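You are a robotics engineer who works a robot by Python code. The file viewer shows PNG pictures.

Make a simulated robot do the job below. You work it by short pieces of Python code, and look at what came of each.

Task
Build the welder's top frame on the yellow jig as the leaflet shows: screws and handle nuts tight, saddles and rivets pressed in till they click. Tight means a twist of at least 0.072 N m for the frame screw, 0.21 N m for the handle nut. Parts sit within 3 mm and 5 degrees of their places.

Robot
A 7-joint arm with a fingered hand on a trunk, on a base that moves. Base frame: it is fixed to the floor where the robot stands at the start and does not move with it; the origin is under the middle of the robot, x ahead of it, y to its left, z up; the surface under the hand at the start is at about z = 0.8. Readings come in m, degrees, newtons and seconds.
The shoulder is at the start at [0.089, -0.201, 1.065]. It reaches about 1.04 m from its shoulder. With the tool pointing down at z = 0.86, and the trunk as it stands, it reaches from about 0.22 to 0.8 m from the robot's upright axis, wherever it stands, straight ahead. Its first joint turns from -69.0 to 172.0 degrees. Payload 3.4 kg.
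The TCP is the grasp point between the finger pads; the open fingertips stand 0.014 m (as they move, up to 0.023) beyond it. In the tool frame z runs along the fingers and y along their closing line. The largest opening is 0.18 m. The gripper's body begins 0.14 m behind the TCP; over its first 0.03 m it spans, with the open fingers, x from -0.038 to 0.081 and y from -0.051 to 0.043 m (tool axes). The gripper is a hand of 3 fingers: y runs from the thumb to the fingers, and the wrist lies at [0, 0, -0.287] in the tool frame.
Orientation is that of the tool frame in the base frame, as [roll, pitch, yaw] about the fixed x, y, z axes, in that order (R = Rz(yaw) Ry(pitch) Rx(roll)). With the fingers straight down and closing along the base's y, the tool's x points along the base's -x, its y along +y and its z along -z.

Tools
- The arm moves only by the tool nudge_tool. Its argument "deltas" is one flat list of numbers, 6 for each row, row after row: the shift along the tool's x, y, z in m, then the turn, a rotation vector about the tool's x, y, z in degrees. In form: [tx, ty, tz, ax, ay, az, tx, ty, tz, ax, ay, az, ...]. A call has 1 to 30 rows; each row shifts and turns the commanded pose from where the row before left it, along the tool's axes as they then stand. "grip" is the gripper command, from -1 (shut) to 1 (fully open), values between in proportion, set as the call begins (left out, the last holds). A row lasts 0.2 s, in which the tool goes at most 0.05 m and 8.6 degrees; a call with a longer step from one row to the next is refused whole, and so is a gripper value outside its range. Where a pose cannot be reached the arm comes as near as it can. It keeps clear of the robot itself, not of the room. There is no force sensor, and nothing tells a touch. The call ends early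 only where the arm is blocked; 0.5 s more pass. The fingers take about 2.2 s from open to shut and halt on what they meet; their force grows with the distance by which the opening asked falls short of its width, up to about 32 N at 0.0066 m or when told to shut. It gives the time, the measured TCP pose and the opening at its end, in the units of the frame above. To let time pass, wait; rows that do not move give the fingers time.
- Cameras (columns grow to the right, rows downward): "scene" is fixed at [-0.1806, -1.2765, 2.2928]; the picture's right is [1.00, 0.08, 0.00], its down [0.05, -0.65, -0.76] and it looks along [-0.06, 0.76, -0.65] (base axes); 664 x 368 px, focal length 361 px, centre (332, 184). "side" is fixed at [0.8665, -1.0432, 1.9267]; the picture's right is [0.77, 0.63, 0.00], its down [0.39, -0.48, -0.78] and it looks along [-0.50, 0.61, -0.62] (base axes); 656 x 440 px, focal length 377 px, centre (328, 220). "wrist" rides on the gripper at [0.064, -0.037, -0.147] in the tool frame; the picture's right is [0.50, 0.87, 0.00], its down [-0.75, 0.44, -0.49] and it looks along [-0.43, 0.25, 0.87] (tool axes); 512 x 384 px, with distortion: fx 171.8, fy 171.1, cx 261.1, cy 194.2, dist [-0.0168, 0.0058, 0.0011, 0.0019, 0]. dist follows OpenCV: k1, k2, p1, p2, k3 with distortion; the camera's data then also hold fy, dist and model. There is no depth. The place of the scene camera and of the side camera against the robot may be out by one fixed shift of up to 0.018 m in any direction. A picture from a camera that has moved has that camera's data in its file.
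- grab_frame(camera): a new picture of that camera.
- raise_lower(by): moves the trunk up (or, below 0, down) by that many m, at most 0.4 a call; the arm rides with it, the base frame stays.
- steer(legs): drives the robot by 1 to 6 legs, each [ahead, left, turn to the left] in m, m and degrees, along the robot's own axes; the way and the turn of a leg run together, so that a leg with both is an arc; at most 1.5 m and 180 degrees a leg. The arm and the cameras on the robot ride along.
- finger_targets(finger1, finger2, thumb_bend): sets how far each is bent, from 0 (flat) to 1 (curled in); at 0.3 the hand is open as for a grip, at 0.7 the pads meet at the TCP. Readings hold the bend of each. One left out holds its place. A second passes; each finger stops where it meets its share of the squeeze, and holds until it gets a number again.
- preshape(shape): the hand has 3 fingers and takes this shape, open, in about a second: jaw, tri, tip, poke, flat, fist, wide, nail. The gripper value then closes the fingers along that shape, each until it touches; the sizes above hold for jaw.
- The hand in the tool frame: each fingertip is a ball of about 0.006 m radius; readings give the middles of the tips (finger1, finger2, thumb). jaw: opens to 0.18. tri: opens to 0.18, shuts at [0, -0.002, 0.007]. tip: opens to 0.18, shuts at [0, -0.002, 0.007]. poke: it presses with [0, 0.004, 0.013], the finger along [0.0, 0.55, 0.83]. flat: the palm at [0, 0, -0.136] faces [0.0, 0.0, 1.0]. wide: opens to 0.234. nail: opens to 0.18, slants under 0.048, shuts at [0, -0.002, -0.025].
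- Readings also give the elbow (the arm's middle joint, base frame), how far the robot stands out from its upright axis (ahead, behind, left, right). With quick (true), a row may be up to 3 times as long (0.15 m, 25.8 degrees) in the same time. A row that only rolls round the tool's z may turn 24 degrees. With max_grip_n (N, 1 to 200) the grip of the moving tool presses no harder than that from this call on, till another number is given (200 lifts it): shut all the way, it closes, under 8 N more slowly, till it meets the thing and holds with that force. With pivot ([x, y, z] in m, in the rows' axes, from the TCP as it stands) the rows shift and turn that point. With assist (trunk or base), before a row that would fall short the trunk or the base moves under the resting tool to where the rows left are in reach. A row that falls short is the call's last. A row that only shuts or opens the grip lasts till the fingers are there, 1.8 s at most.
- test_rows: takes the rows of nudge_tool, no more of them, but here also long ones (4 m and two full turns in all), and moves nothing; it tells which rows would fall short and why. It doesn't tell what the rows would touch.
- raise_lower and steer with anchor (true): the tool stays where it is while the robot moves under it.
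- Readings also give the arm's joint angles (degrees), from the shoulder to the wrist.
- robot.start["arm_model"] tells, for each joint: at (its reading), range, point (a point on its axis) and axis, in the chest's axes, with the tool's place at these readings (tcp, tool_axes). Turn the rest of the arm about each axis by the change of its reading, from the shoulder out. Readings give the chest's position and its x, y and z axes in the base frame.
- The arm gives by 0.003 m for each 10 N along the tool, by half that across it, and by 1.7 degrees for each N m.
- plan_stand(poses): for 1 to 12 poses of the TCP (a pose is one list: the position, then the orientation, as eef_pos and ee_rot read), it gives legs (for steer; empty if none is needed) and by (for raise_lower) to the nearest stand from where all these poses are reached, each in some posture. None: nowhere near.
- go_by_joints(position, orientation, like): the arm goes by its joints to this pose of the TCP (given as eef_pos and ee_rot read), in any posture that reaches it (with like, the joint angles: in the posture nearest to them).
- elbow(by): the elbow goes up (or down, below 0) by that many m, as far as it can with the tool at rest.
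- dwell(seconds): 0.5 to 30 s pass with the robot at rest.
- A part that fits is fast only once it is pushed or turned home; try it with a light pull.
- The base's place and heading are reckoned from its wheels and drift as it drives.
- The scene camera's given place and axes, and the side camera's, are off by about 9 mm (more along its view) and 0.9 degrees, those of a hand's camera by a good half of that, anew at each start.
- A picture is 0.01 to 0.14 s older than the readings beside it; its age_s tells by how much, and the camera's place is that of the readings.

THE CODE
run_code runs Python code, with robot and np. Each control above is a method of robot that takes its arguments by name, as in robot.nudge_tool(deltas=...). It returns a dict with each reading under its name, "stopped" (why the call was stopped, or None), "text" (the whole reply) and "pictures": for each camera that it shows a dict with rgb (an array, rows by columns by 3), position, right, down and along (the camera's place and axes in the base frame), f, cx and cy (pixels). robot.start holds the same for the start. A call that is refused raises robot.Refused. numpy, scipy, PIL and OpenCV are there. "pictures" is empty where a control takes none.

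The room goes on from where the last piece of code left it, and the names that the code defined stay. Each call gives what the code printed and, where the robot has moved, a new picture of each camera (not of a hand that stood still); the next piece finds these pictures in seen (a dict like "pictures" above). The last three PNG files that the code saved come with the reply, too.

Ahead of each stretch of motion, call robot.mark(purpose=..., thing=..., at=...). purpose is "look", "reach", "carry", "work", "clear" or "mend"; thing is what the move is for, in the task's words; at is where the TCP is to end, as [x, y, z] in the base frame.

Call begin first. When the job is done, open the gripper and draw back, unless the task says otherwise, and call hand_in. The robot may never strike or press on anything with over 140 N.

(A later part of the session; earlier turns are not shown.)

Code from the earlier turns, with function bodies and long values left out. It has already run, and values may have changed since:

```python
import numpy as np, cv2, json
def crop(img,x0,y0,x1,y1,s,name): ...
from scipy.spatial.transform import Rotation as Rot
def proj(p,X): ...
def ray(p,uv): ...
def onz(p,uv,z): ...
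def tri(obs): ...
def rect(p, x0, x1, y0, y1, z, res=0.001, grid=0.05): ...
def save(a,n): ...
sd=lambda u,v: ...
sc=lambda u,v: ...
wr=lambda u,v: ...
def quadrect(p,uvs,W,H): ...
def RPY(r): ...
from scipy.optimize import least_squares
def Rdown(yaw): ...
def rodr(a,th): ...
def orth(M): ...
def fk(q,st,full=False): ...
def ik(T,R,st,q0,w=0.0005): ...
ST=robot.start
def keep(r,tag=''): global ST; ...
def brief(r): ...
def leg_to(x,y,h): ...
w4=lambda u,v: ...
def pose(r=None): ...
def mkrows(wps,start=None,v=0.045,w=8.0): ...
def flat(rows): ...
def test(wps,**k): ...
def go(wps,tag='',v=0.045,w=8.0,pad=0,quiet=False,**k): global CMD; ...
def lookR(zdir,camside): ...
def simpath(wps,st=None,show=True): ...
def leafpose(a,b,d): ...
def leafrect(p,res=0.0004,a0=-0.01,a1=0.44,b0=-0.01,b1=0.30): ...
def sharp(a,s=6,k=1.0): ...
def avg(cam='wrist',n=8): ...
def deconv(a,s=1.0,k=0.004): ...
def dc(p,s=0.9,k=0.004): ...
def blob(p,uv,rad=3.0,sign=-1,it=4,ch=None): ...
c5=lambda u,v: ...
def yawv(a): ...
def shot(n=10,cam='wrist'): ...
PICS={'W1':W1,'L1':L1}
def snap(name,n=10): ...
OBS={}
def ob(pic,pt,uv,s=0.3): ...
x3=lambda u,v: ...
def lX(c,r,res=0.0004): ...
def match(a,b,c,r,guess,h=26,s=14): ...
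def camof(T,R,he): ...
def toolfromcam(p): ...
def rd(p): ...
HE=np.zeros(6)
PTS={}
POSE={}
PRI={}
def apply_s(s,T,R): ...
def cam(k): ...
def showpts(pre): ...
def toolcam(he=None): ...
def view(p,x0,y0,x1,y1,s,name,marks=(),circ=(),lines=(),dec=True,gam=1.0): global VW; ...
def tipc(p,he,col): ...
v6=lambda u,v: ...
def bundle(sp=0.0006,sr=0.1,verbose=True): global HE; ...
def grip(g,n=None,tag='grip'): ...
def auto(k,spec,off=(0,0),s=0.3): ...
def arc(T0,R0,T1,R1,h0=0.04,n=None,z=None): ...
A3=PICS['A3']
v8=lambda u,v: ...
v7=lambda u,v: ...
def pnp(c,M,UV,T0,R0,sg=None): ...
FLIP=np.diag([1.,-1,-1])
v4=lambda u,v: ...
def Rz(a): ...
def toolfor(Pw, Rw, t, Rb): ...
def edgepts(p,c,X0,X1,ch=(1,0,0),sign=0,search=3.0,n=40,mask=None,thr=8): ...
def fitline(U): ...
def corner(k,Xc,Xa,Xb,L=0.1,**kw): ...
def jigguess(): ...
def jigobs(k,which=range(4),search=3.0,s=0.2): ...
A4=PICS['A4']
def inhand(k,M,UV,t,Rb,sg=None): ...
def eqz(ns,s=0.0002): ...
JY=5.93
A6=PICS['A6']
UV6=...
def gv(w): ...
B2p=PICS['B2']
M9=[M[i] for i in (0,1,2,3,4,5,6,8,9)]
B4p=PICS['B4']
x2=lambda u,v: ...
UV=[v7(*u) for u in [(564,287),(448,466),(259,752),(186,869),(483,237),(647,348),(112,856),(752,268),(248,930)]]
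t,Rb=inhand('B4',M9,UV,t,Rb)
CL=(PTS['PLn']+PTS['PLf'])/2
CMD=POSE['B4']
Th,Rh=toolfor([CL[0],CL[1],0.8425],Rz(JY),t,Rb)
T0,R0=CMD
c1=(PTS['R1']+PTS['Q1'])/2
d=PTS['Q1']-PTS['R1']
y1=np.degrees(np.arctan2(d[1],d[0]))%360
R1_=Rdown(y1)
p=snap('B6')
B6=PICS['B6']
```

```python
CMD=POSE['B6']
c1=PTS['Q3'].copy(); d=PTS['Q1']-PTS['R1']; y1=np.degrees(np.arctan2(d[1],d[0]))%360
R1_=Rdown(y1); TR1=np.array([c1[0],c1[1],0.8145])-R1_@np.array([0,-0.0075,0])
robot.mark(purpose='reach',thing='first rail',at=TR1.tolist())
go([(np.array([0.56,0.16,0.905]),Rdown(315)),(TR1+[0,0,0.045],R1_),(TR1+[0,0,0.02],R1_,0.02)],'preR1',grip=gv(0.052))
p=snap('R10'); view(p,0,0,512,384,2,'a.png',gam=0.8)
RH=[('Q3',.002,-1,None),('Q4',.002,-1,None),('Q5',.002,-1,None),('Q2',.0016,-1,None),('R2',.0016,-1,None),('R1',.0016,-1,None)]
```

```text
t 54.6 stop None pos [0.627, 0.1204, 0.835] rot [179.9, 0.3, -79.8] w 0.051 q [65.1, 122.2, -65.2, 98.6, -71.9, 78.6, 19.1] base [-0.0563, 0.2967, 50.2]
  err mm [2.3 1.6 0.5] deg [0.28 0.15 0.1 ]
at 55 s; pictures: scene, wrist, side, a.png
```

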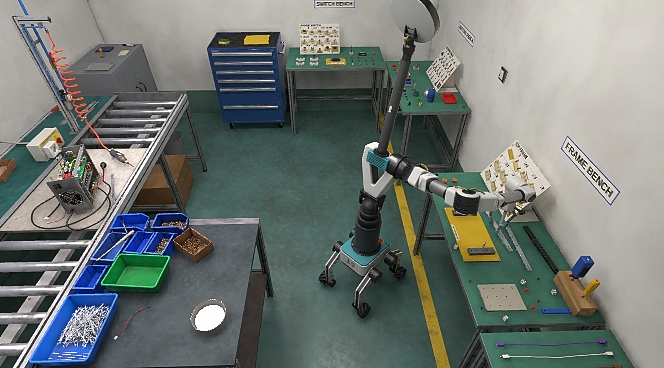

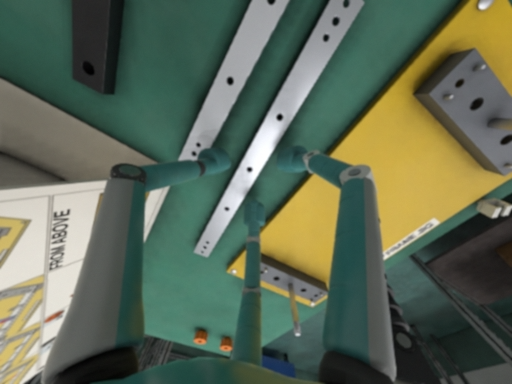

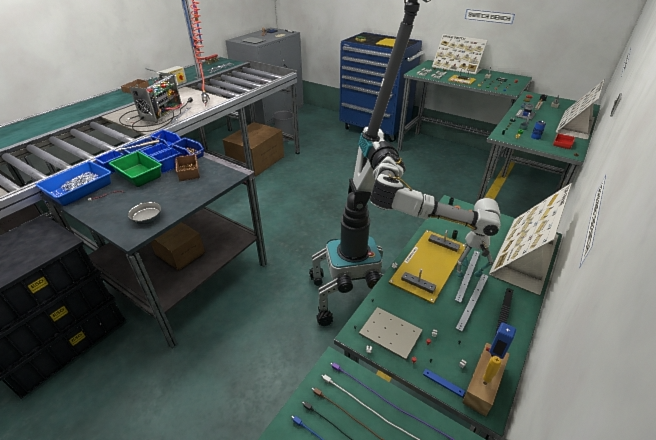

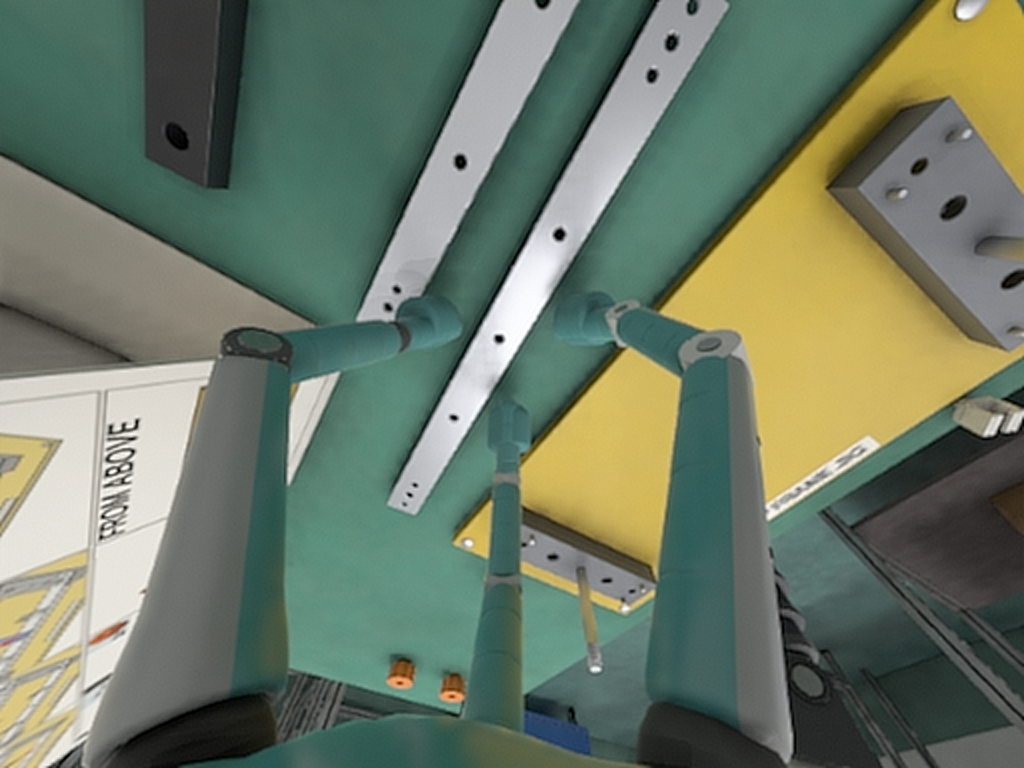

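```python
P_=PICS['R10']
auto('R10',RH+[('Q1',.002,-1,None),('U3',.002,-1,None),('C3',.0023,-1,None),('C2',.0035,-1,None),('N0',.003,-1,[1,0,0])]); jigobs('R10',[1])
ob('R10','Dstud',x2(596,667),0.5)
ob('R10','H0',blob(P_,x2(177,135),8.5)); PRI['H0']=(onz(cam('R10'),x2(177,135),0.812),np.array([.01,.01,.004]))
bundle(verbose=['R10']); showpts(('C','D','H'))
CMD=POSE['R10']
go([(TR1+[0,0,0.008],R1_,0.014),(TR1,R1_,0.008)],'downR1')
grip(-1,8)
T0,R0=CMD
robot.mark(purpose='carry',thing='first rail',at=[0.432,0.078,0.843])
go([(T0+[0,0,0.016],R0,0.008)],'liftR1'); print(ST['fingertips'])
p=snap('R11'); view(p,170,0,400,290,4,'b.png',gam=0.9)
```

```text
Q3 [-0.5  0.4]; Q4 [-0.3  0.2]; Q5 [-0.3  0.2]; Q2 [-0.5  0.5]; R2 [-0.4  0.2]; R1 [-0.2  0.2]; Q1 [-0.5  0.6]; U3 [-0.6  0.1]; C3 [ 1.1 -0.2]; C2 [-0.2  0.4]; N0 [-0.9  4.9]; 
R10 JcLf [-0.6  0.2]; 
HE mm [ 1.29  9.89 -4.62] deg [ 0.263 -0.347  0.005] +- [0.28 0.27 0.39] [0.05 0.05 0.06] cost 69.0 356
R10 n 14 rms 0.72 d [-0.2 -0.2 -0.3] [-0.12 -0.1   0.05] [('N0', [0.3, -3.8])]
C0 [452.2 -57.8 827.1]
C1 [479.1 -53.4 828.1]
Cstud [503.6 -51.8 889.5]
C3 [555.6 -45.9 827.6]
C2 [529.7 -49.1 827.5]
D3 [526.3 226.3 827.3]
D0 [422.4 214.9 827.3]
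Dstud [473.7 220.1 889.2]
Dfo [524.6 237.2 832. ]
Dfi [526.9 214.9 832. ]
Dno [420.8 226.1 832. ]
Dni [422.6 203.8 832. ]
H0 [790.7 135.8 812. ]
t 55.4 stop None pos [0.6255, 0.1183, 0.815] rot [179.7, -0.3, -79.9] w 0.051 q [64.7, 121.6, -67.4, 99.3, -72.9, 76.1, 19.7] base [-0.0563, 0.2967, 50.2]
  err mm [ 0.8 -0.5  0.5] deg [-0.35  0.24 -0.  ]
t 56.2 stop None pos [0.626, 0.1183, 0.8151] rot [179.8, -0.2, -79.8] w 0.0303 q [64.7, 121.7, -67.3, 99.3, -72.9, 76.1, 19.7] base [-0.0563, 0.2967, 50.2]
  tips [[0.0179, 0.0106, 0.0082], [-0.0189, 0.0115, 0.0079], [0.0002, -0.0229, 0.0073]] err [ 1.3 -0.5  0.6]
t 57.3 stop None pos [0.6253, 0.1186, 0.831] rot [179.8, -0.2, -79.8] w 0.024 q [64.4, 122.2, -65.3, 98.9, -72.2, 78.0, 19.4] base [-0.0563, 0.2967, 50.2]
  err mm [ 0.6 -0.2  0.5] deg [-0.23  0.16  0.1 ]
[[0.0114, 0.0069, 0.0065], [-0.0056, 0.0033, 0.0066], [-0.0003, -0.0262, 0.0069]]
at 58 s; pictures: scene, wrist, side, b.png
```

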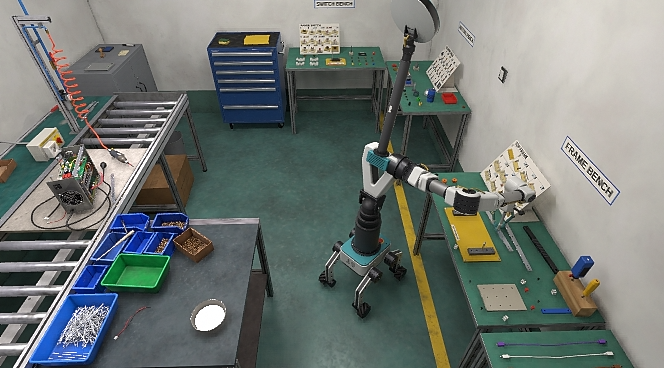

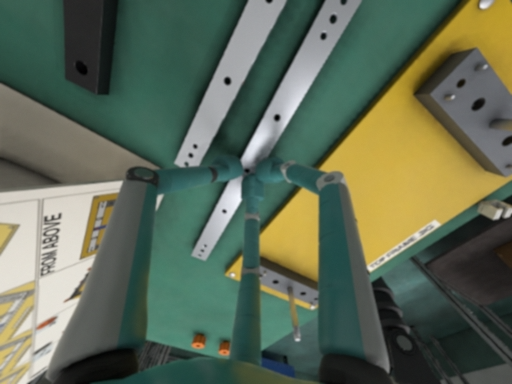

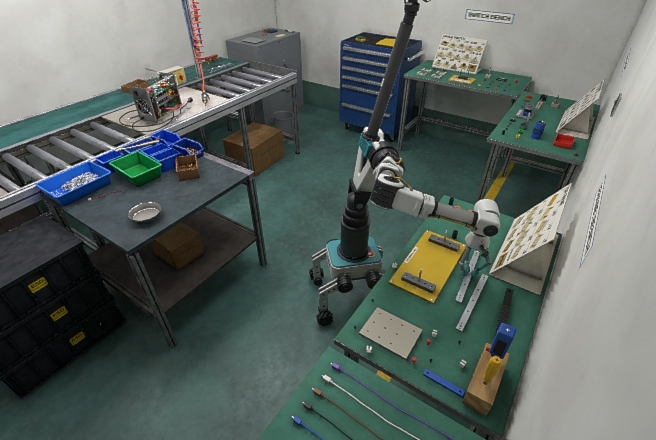

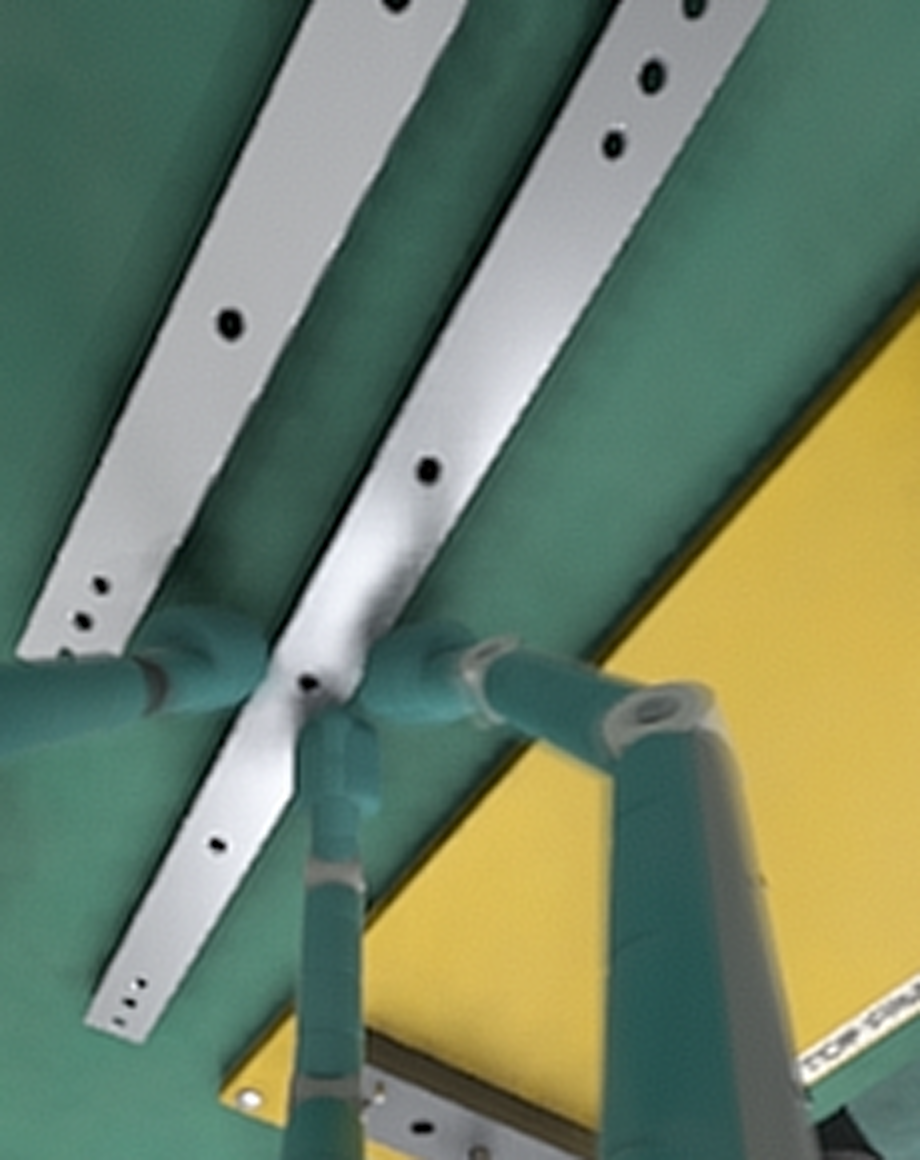

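```python
del OBS[('R10','N0')]
r=keep(robot.dwell(seconds=0.5)); print(r['text'])
P_=snap('R11'); 
auto('R11',[('U3',.002,-1,None),('U1',.002,-1,None),('U2',.002,-1,None),('C3',.0023,-1,None),('C2',.0035,-1,None),('H0',.0035,-1,None)]); jigobs('R11',[1]); bundle(verbose=['R11'])
c=cam('R11')
for n,rm,_,_2 in RH+[('Q1',.002,-1,None)]:
    uv=proj(c,PTS[n]); print(n,np.round(blob(P_,uv,4 if n[0]=='Q' else 2.3)-uv,1),end=' ')
view(P_,200,130,310,230,9,'b.png',gam=0.7,circ=tipc(P_,HE,(255,0,0)))
```

```text
time: 58.7
eef_pos: [0.6253, 0.1187, 0.8309]
ee_rot: [179.8, -0.2, -79.8]
gripper_width: 0.0
shape: jaw
bend: [0.7, 0.7, 0.7]
fingertips: [[0.0043, 0.0036, 0.0094], [-0.0052, 0.0025, 0.0079], [0.0002, -0.0079, 0.0081]]
joint angles: [64.4, 122.2, -65.4, 98.9, -72.2, 77.9, 19.4]
elbow: [0.3315, -0.0796, 1.1882]
trunk travel left (down, up): [-0.175, 0.367]
robot x, y, heading: [-0.0563, 0.2967, 50.2]
stands out: [0.352, 0.286, 0.264, 0.751]
chest position: [-0.0061, 0.3501, 1.0685]
chest axes: [[0.6203, 0.7488, -0.2335], [-0.769, 0.6392, 0.0066], [0.1542, 0.1755, 0.9723]]
U3 [ 0.5 -0.5]; U1 [ 0.4 -0.2]; U2 [ 0.3 -0.3]; C3 [ 0.6 -0.5]; C2 [ 0.7 -0.4]; H0 [ 0.3 -0.4]; 
R11 JcLf [ 0.1 -0.1]; 
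HE mm [ 1.34  9.88 -4.63] deg [ 0.255 -0.358  0.009] +- [0.27 0.27 0.35] [0.05 0.05 0.06] cost 43.0 368
R11 n 7 rms 0.03 d [0.1 0.3 0. ] [ 0.01 -0.    0.01] []
Q3 [-1.3 -6.5] Q4 [-0.4 -0. ] Q5 [-1.1 -0.3] Q2 [-1.7 -0.8] R2 [0.2 0.3] R1 [0.  0.2] Q1 [-1.7 -1. ]
at 59 s; pictures: scene, wrist, side, b.png
```

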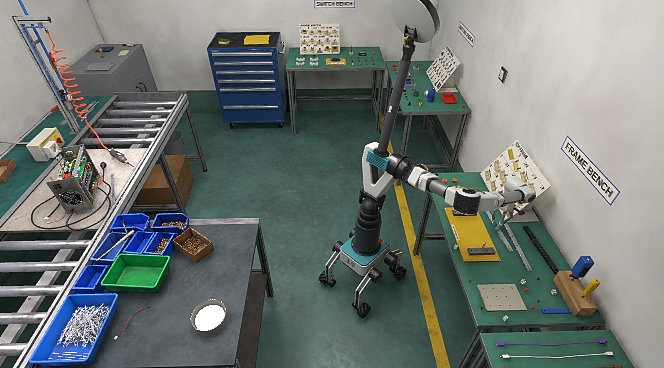

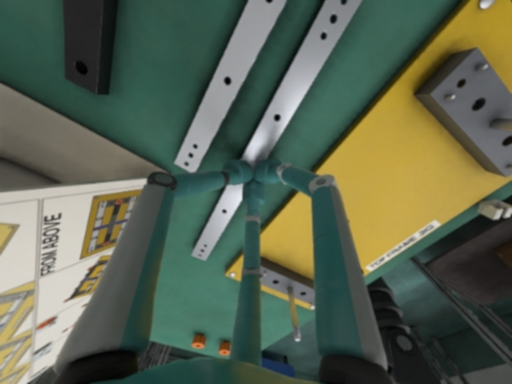

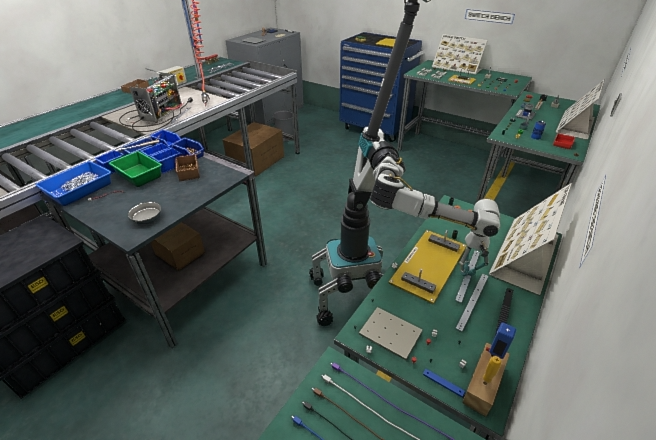

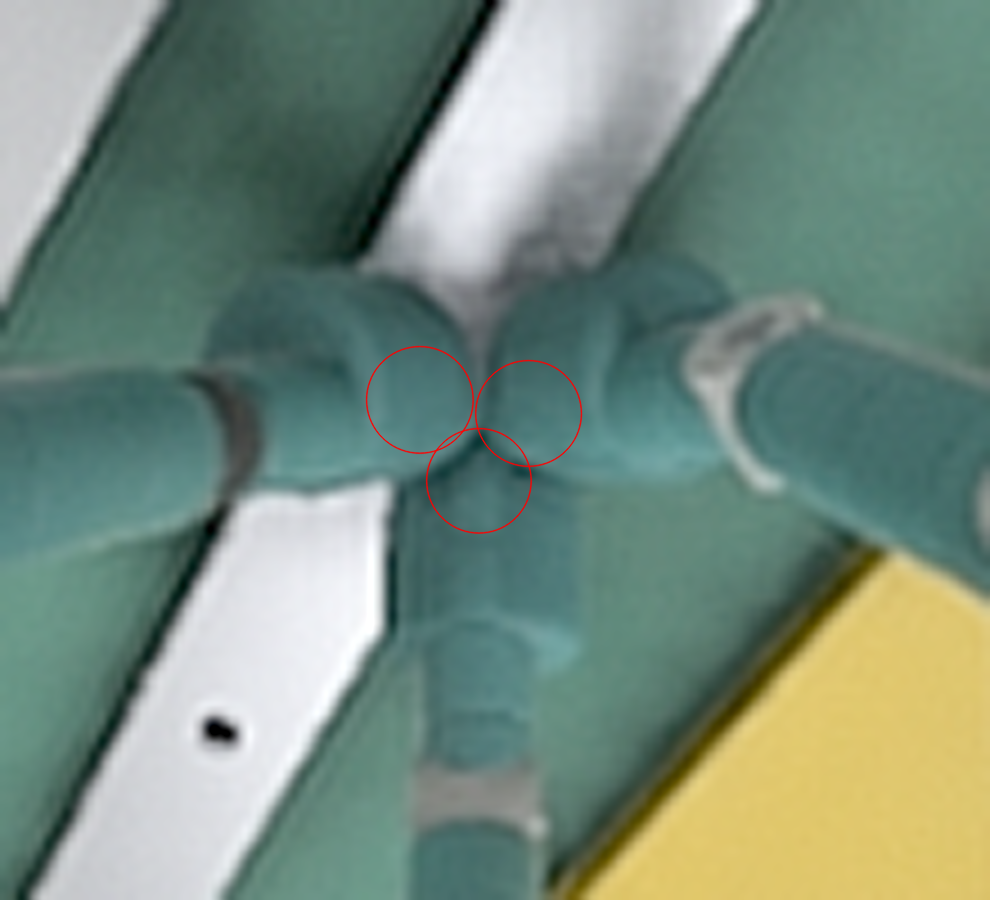

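```python
c=cam('R10'); dR=(PTS['Q1']-PTS['R1']); dR/=np.linalg.norm(dR); nR=np.cross([0,0,1],dR)
for sgn in(1,-1):
    U=edgepts(PICS['R10'],c,PTS['Q3']+dR*0.04+sgn*nR*0.012,PTS['Q3']+dR*0.13+sgn*nR*0.012,ch=(.33,.33,.33),n=15)
    print(np.round(np.median([(onz(c,u,0.8107)-PTS['Q3'])@nR for u in U])*1e3,2))
def hold(n=3,tag='hold',**k):
    r=keep(robot.nudge_tool(deltas=[0]*(6*n),**k),tag); print('t',r['time'],'w',r['gripper_width'],'tips',np.round(np.array(r['fingertips'])*1e3,1).tolist(),'err',np.round((pose()[0]-CMD[0])*1e3,1)); return r
robot.mark(purpose='mend',thing='first rail',at=TR1.tolist())
hold(3,grip=gv(0.052))
TR1=np.array([c1[0]+0.0005,c1[1],0.814])-R1_@np.array([0,-0.0075,0])
go([(TR1,R1_,0.009)],'downR1')
hold(5,grip=-1,max_grip_n=12); hold(2)
p=snap('R12'); view(p,200,130,310,230,9,'b.png',gam=0.7,circ=tipc(p,HE,(255,0,0)))
```

```text
11.43
-11.21
t 60.0 w 0.0534 tips [[28.1, 15.7, 7.4], [-28.0, 16.1, 7.3], [0.9, -32.3, 6.9]] err [ 0.6 -0.1  0.4]
t 60.9 stop None pos [0.6259, 0.1201, 0.8129] rot [179.7, -0.1, -79.9] w 0.0534 q [65.4, 121.2, -67.6, 99.0, -73.4, 76.6, 19.9] base [-0.0563, 0.2967, 50.2]
  err mm [ 0.7  1.3 -1.1] deg [-0.15  0.28 -0.  ]
t 63.3 w 0.0286 tips [[17.4, 8.6, 7.3], [-11.4, 6.6, 8.7], [-0.4, -24.1, 7.3]] err [-0.6  1.4 -0.2]
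t 64.4 w 0.0248 tips [[9.8, 5.7, 5.6], [-3.1, 5.4, 7.3], [-0.4, -24.1, 7.3]] err [ 0.4 -0.7  1.3]
at 64 s; pictures: scene, wrist, side, b.png
```

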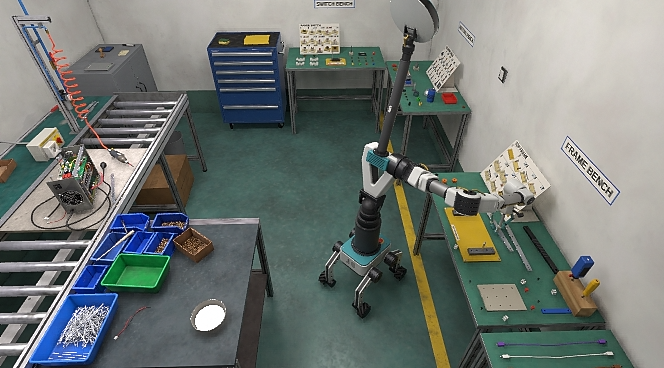

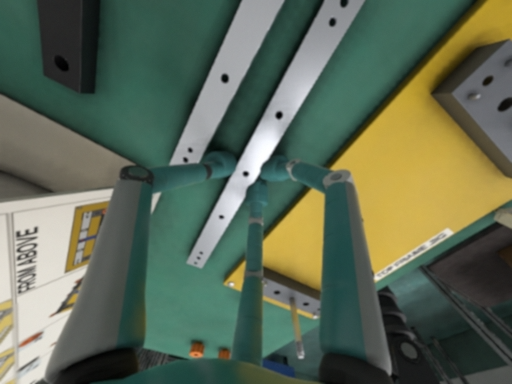

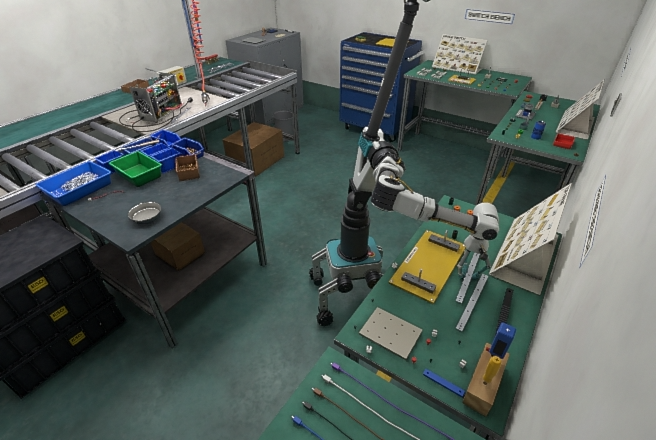

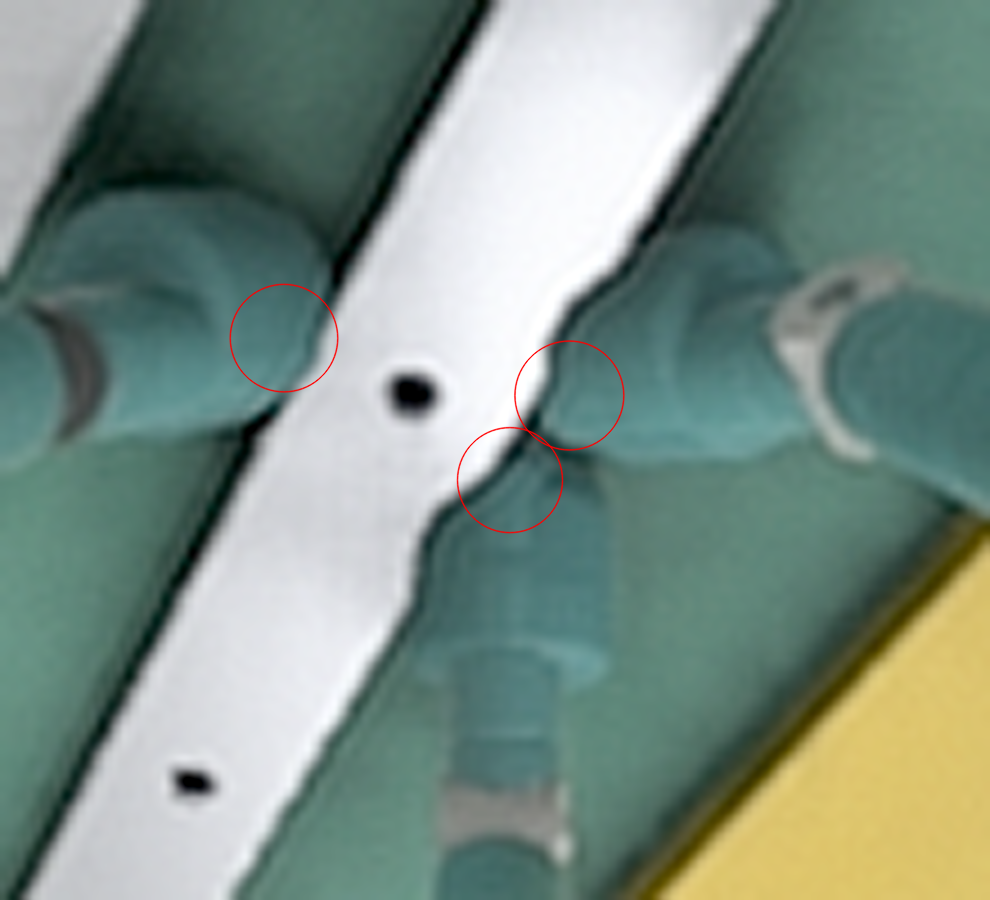

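```python
T0,R0=CMD
robot.mark(purpose='carry',thing='first rail',at=[0.432,0.078,0.843])
go([(T0+[0,0,0.018],R0,0.006)],'liftR1'); print(ST['fingertips'])
p=snap('R13'); view(p,170,0,400,290,4,'b.png',gam=0.9)
```

```text
t 65.4 stop None pos [0.6251, 0.1175, 0.8335] rot [179.8, -0.1, -79.7] w 0.0238 q [65.1, 122.0, -65.3, 98.9, -72.6, 78.6, 19.6] base [-0.0563, 0.2967, 50.2]
  err mm [-0.1 -1.3  1.5] deg [-0.13  0.18  0.2 ]
[[0.0074, 0.0052, 0.0039], [0.0006, 0.0047, 0.0069], [0.0, -0.0247, 0.0072]]
at 65 s; pictures: scene, wrist, side, b.png
```

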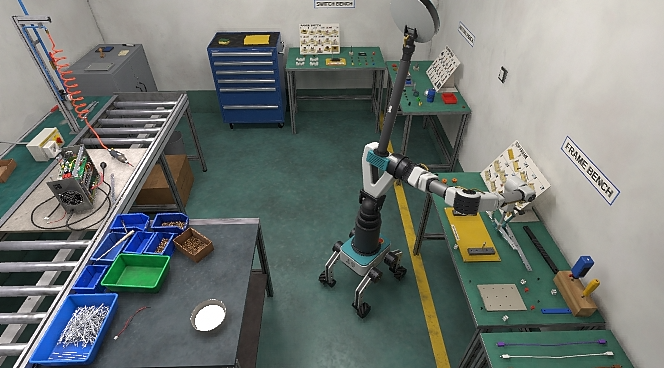

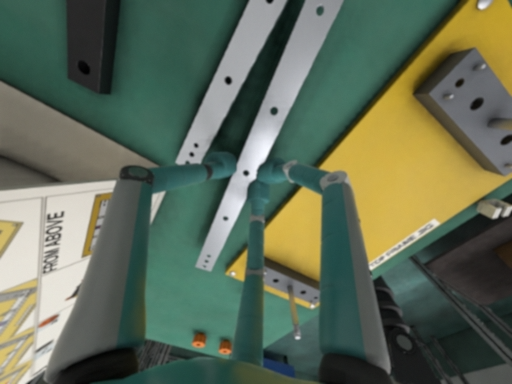

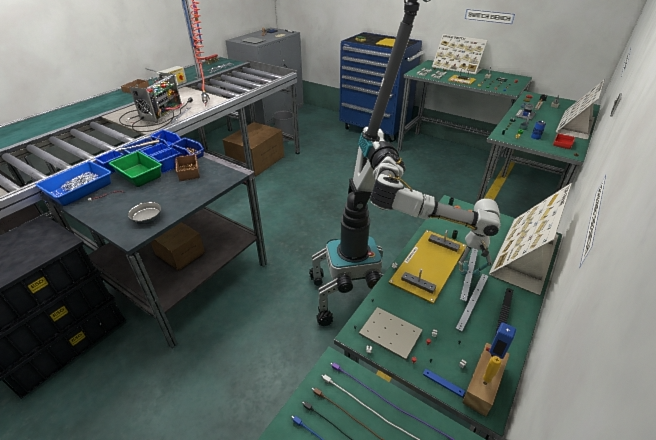

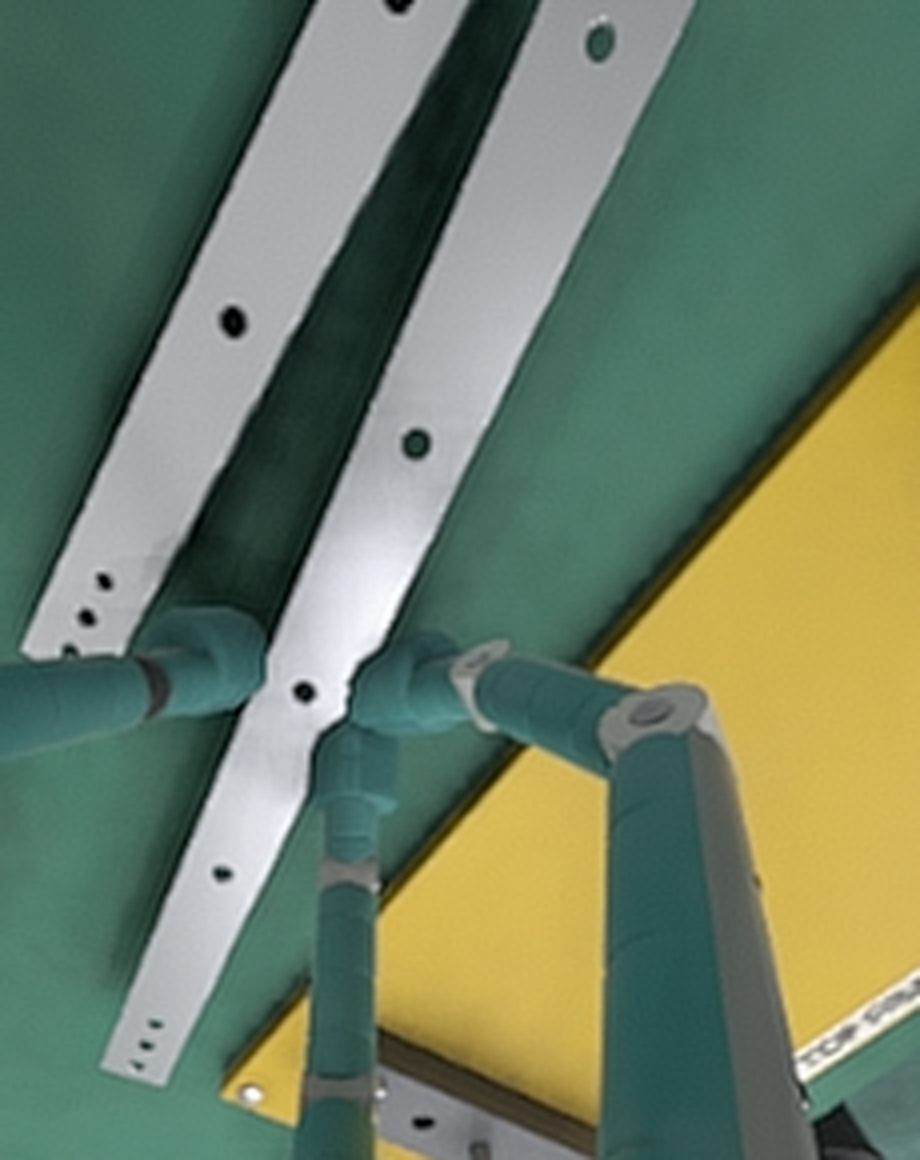

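```python
a=view(A4,180,230,300,295,9,None,gam=0.7,dec=False); b=view(B6,380,0,500,145,9,None,gam=0.6)
save(np.vstack([a,b[:600]]),'a.png')
save(np.vstack([view(B4p,400,0,512,90,9,None,gam=0.5),view(A6,125,195,237,245,9,None,gam=0.7,dec=False)]),'b.png')
P_=PICS['R13']; v4r=lambda u,v:(170+(u+.5)/4-.5,(v+.5)/4-.5)
auto('R13',[('U3',.002,-1,None),('U1',.002,-1,None),('U2',.002,-1,None),('C3',.0023,-1,None),('C2',.0035,-1,None),('H0',.0035,-1,None)]); jigobs('R13',[1]); bundle(verbose=['R13'])
RX=[0.126,0.06,0,-0.06,-0.126,-0.137,-0.148]
def railfit(k,t,Rb,xs=RX,roll_sig=3.0,show=True,guess=None):
    P_=PICS[k]; c=toolcam(); M_=[];UV=[]
    for i,x in enumerate(xs):
        X=t+Rb@np.array([x,0,0]); uv=proj(c,X) if guess is None else np.array(guess[i])
        if not(3<uv[0]<508 and 4<uv[1]<380): continue
        rad=max(2.2,1.25*max(np.linalg.norm(proj(c,X+Rb@np.array(d)*0.002)-proj(c,X)) for d in([1,0,0],[0,1,0]))+1)
        M_.append([x,0,0]); UV.append(blob(P_,uv,rad))
    M_=np.array(M_);UV=np.array(UV)
    def f(x):
        R=Rot.from_rotvec(x[3:]).as_matrix()@Rb
        return np.r_[(proj(c,M_@R.T+t+x[:3])-UV).ravel()/0.15,R[2,1]/0.01]
    s=least_squares(f,np.zeros(6),x_scale=0.01); t=t+s.x[:3]; Rb=Rot.from_rotvec(s.x[3:]).as_matrix()@Rb
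    if show: print('res',np.round(s.fun[:-1]*0.15,1).tolist()); print('sd',np.round(np.sqrt(np.diag(np.linalg.inv(s.jac.T@s.jac)))*1e3,2))
    T,R=POSE[k] if k in POSE else rd(P_)
    print('in tool',np.round(t*1e3,1),np.round(np.degrees(Rot.from_matrix(Rb@FLIP).as_rotvec()),2))
    print('world',np.round((T+R@t)*1e3,1),np.round(Rot.from_matrix(R@Rb).as_euler('xyz',degrees=True),2)); return t,Rb
t,Rb=railfit('R13',np.array([0,-0.008,0.004]),FLIP,guess=[v4r(*u) for u in [(600,42),(416,444),(304,691),(222,874),(156,1025),(146,1045),(138,1064)]])
```

```text
U3 [ 0.7 -0.7]; U1 [ 0.6 -0. ]; U2 [ 0.5 -0.2]; C3 [ 2.4 -0.9]; C2 [ 2.4 -0.8]; H0 [ 0.  -0.4]; 
R13 JcLf [0.4 0.6]; 
HE mm [ 1.31  9.81 -4.62] deg [ 0.261 -0.36   0.032] +- [0.27 0.26 0.34] [0.05 0.05 0.06] cost 45.3 382
R13 n 7 rms 0.05 d [ 0.3  0.6 -0.7] [-0.03 -0.04 -0.04] []
res [-0.1, -0.0, 0.1, -0.0, 0.0, 0.1, 0.1, 0.1, 0.1, -0.1, 0.1, -0.0, -0.3, 0.0]
sd [0.08 0.05 0.11 9.99 1.29 0.54]
in tool [ 2.9 -9.6  3.7] [-0.03 -0.61 -4.93]
world [635.  117.4 828.5] [ -0.18   0.51 -74.83]
at 65 s; pictures: a.png, b.png
```

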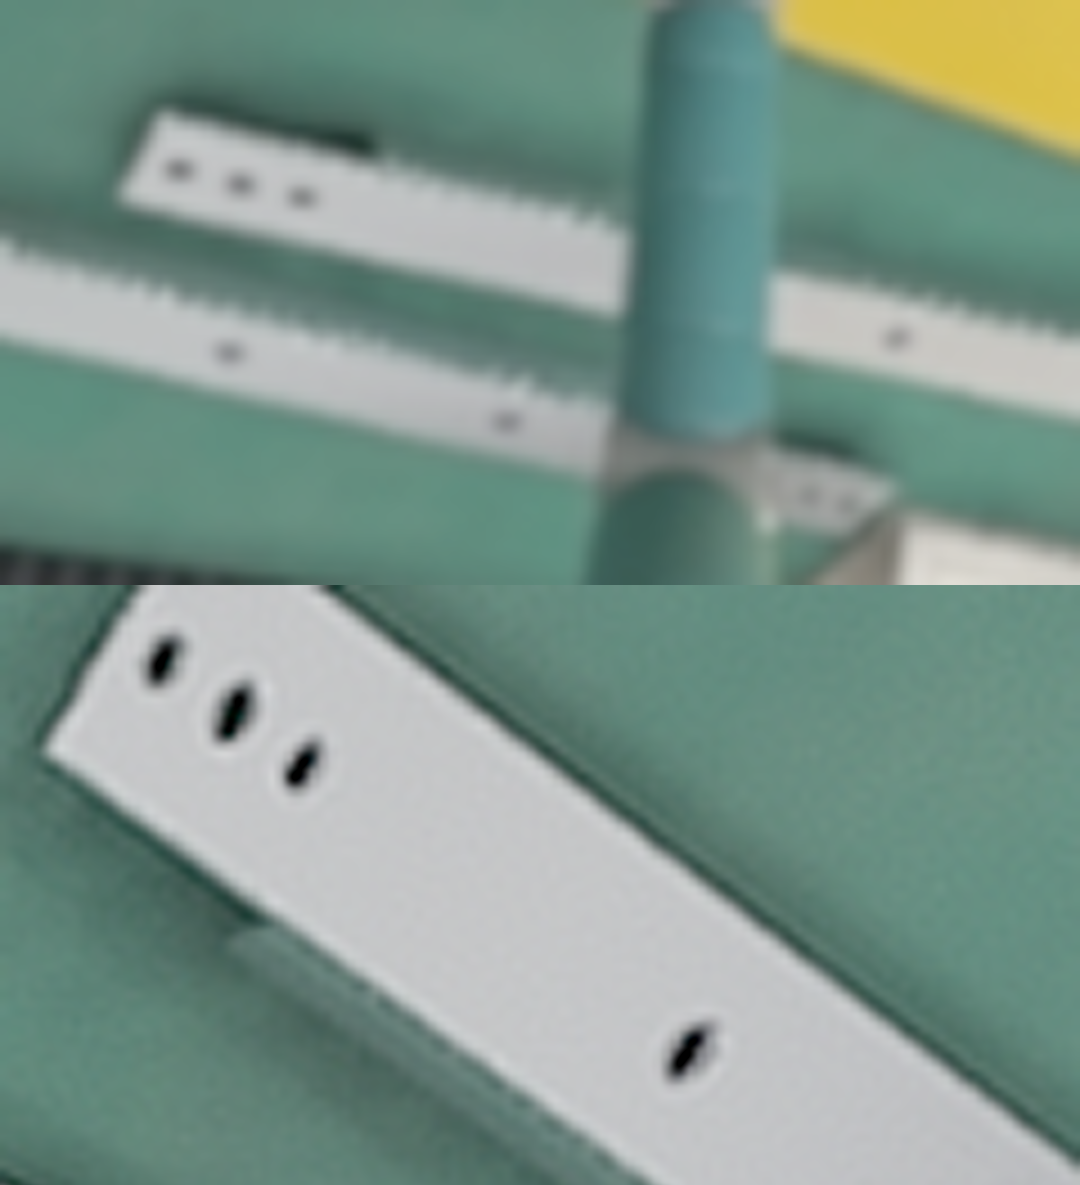

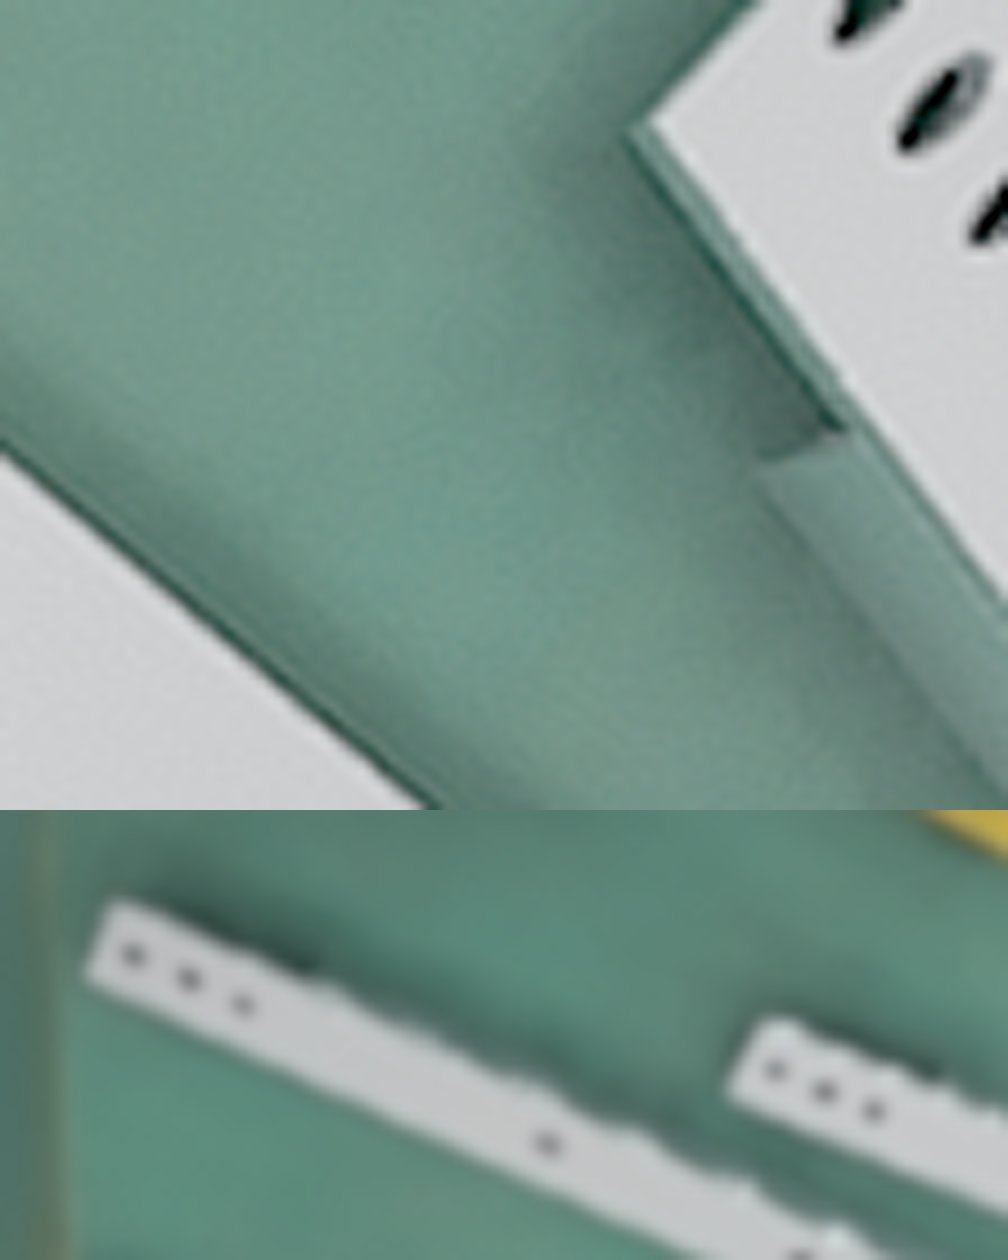

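```python
CMD=POSE['R13']; T0,R0=CMD
def railtarget(a,b):
    d=PTS[b]-PTS[a]; return (PTS[a]+PTS[b])/2,np.degrees(np.arctan2(d[1],d[0]))%360
cF,yF=railtarget('D3','C3'); print(cF,yF)
Th,Rh=toolfor([cF[0],cF[1],0.841],Rz(yF),t,Rb)
robot.mark(purpose='carry',thing='first rail',at=[Th[0],Th[1],0.833])
go([(T0+[-0.008,0,0.024],R0,0.013),(Th+[0.006,0,0.012],Rh,0.02),(Th,Rh,0.007)],'carryR1'); print(ST['fingertips'])
p=snap('R14'); view(p,0,0,512,384,3,'a.png',gam=0.9)
```

```text
[0.54093041 0.09004843 0.82747204] 276.1457301792023
t 67.7 stop None pos [0.5312, 0.0938, 0.8457] rot [180.0, -0.4, -88.9] w 0.0239 q [69.5, 136.3, -71.0, 114.4, -70.8, 75.5, 29.1] base [-0.0563, 0.2967, 50.2]
  err mm [-0.1  1.   1.1] deg [ 0.21  0.06 -0.12]
[[0.0071, 0.004, 0.0041], [-0.0019, 0.0036, 0.0066], [0.0009, -0.0245, 0.0069]]
at 68 s; pictures: scene, wrist, side, a.png
```

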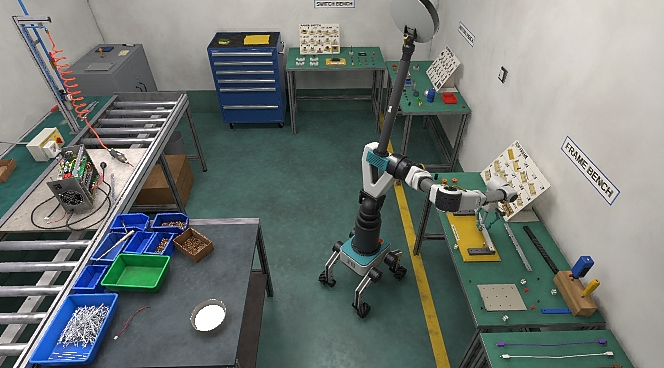

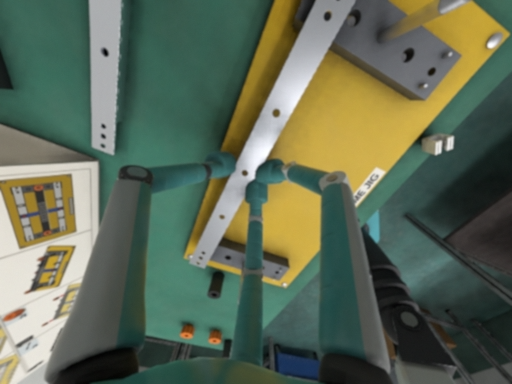

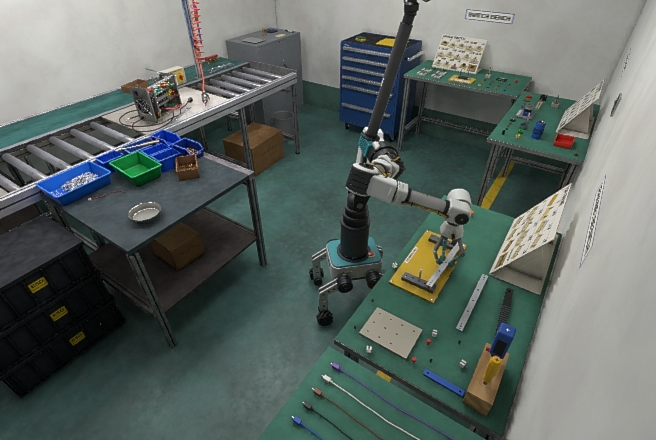

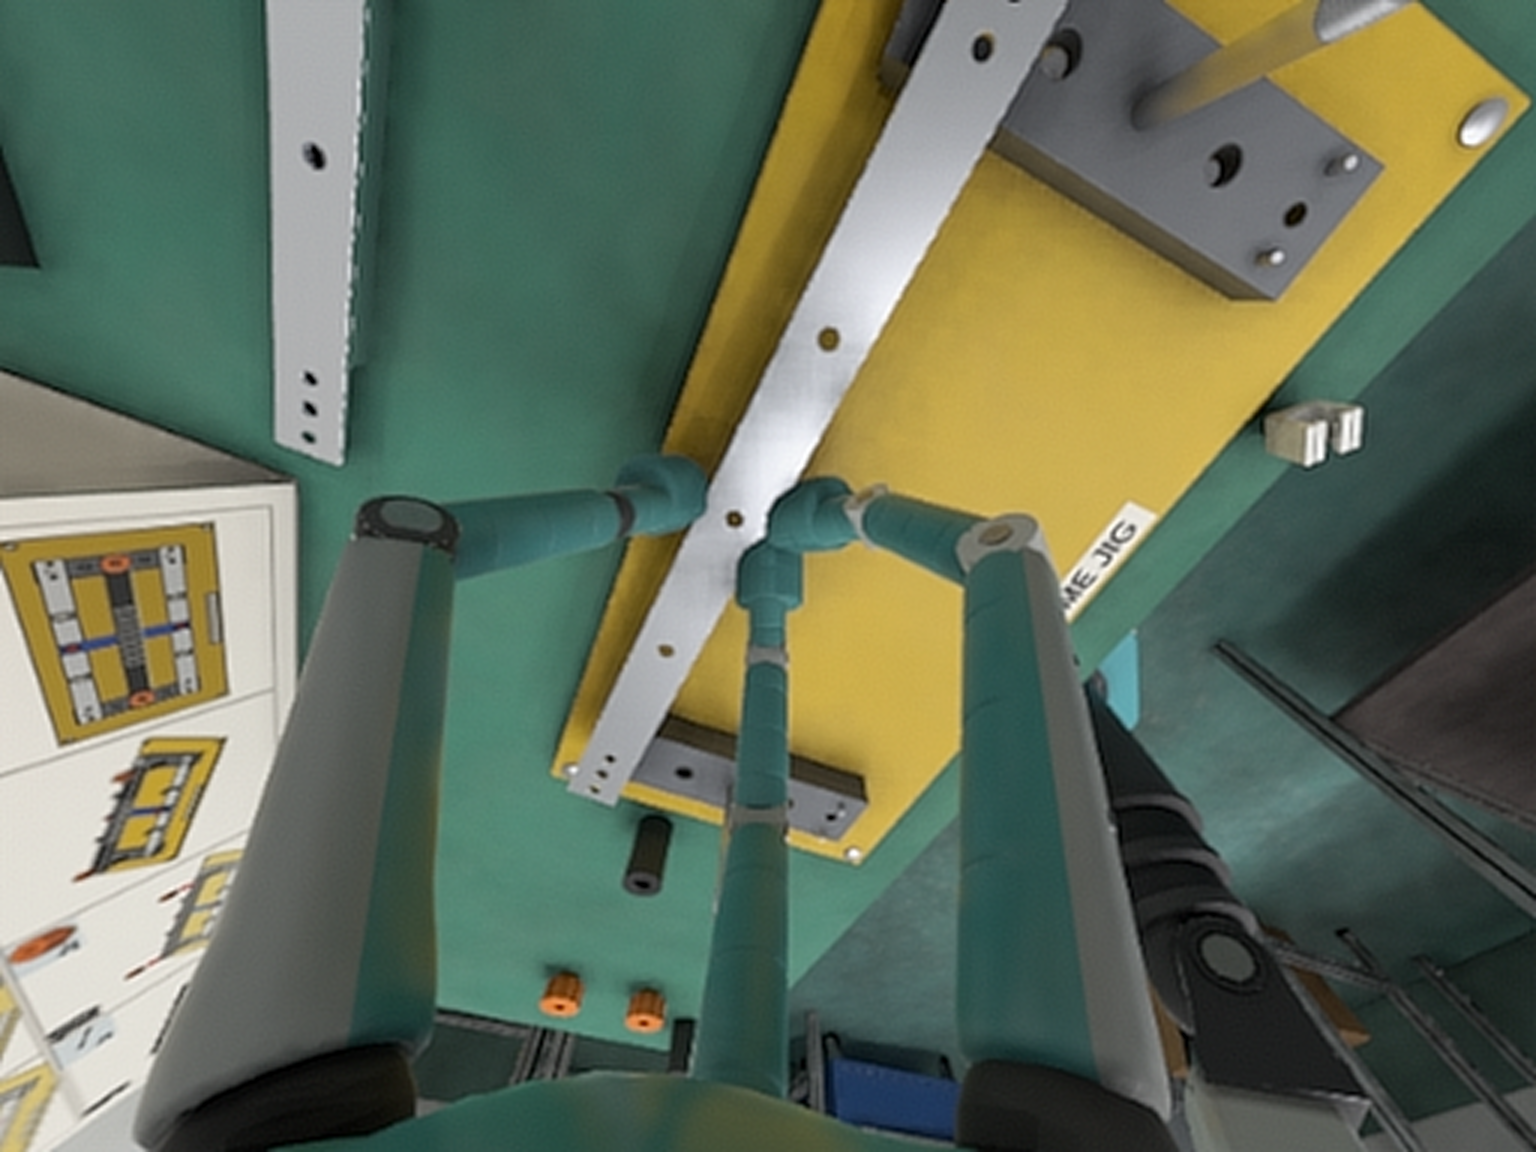

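```python
P_=PICS['R14']
for n,obs in {'Cno':[('A6',x3(794,349),2.2),('R14',x3(1349,161),3.4)],'Cni':[('A6',x3(838,381),2.2),('R14',x3(1276,258),3.2)],'Cfo':[('A6',x3(677,542),2.2),('R10',x2(966,134),3.2)],'Cfi':[('A6',x3(716,566),2.2),('R10',x2(901,192),3.2)]}.items():
    for k,u,r_ in obs: ob(k,n,blob(PICS[k],u,r_,1),0.4)
auto('R14',[('U0',.002,-1,None),('U1',.002,-1,None),('U2',.002,-1,None),('C0',.0023,-1,None),('D0',.002,-1,None),('S0',.003,-1,None),('N0',.002,-1,[1,0,0]),('N1',.002,-1,[1,0,0])]); jigobs('R14')
ob('R14','D2',blob(P_,x3(684,773),3.6)); ob('R10','D2',blob(PICS['R10'],x2(553,557),3.2)); ob('R10','D1',blob(PICS['R10'],x2(607,580),3.2)); ob('R10','D0',blob(PICS['R10'],x2(631,591),2.2),0.4);PRI['D1']=(np.array([.448,.217,.8273]),np.array([.01,.01,.0003]))
eqz(['C0','C3','C2','D0','D2','D3'],0.0002)
bundle(verbose=['R14']); showpts(('C','D'))
t,Rb=railfit('R14',t,Rb); cF,yF=railtarget('D3','C3'); print(cF,yF)
```

```text
U0 [ 0.3 -0. ]; U1 [ 0.6 -0.1]; U2 [ 0.5 -0. ]; C0 [ 1. -1.]; D0 [ 0.1 -0.4]; S0 [ 0.5 -0.3]; N0 [-0.   3.1]; N1 [-0.8  5.6]; 
R14 JcLn [ 0.1 -0.6]; R14 JcLf [ 0.3 -0. ]; R14 JcRn [ 0.5 -1.2]; 
HE mm [ 1.28  9.75 -4.72] deg [ 0.257 -0.362  0.036] +- [0.26 0.26 0.31] [0.04 0.05 0.05] cost 101.8 418
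R14 n 14 rms 1.01 d [0.1 0.6 0.1] [-0.12 -0.03 -0.07] [('N0', [0.1, -2.4]), ('N1', [0.9, -4.6])]
C0 [452.  -58.1 827.6]
C1 [478.9 -53.6 828.2]
Cstud [503.5 -52.1 889.6]
C3 [555.5 -46.2 827.6]
C2 [529.7 -49.4 827.5]
D3 [526.3 226.3 827.5]
D0 [422.8 214.7 827.5]
Dstud [473.7 220.  889.7]
Dfo [524.6 237.1 832. ]
Dfi [526.9 214.9 832. ]
Dno [420.6 226.1 832. ]
Dni [422.5 203.8 832. ]
Cno [453.7 -68.7 833.5]
Cni [451.1 -46.8 833.6]
Cfo [557.1 -57.  833.1]
Cfi [554.5 -35.1 833.2]
D2 [500.2 223.1 827.5]
D1 [448.6 217.6 827.3]
res [-3.4, -1.7, 1.2, 1.0, 4.3, 1.9, 6.6, 2.2, -1.9, -1.2, -3.3, 1.9, -3.6, -4.1]
sd [0.08 0.06 0.11 9.96 1.5  0.55]
in tool [ 2.3 -6.1  4.4] [ 0.02  0.36 -4.93]
world [537.3  92.  840.8] [ -0.11  -0.86 -84.1 ]
[0.54089416 0.0900096  0.82752225] 276.12280150271005
at 68 s; pictures: none, as the robot has not moved
```

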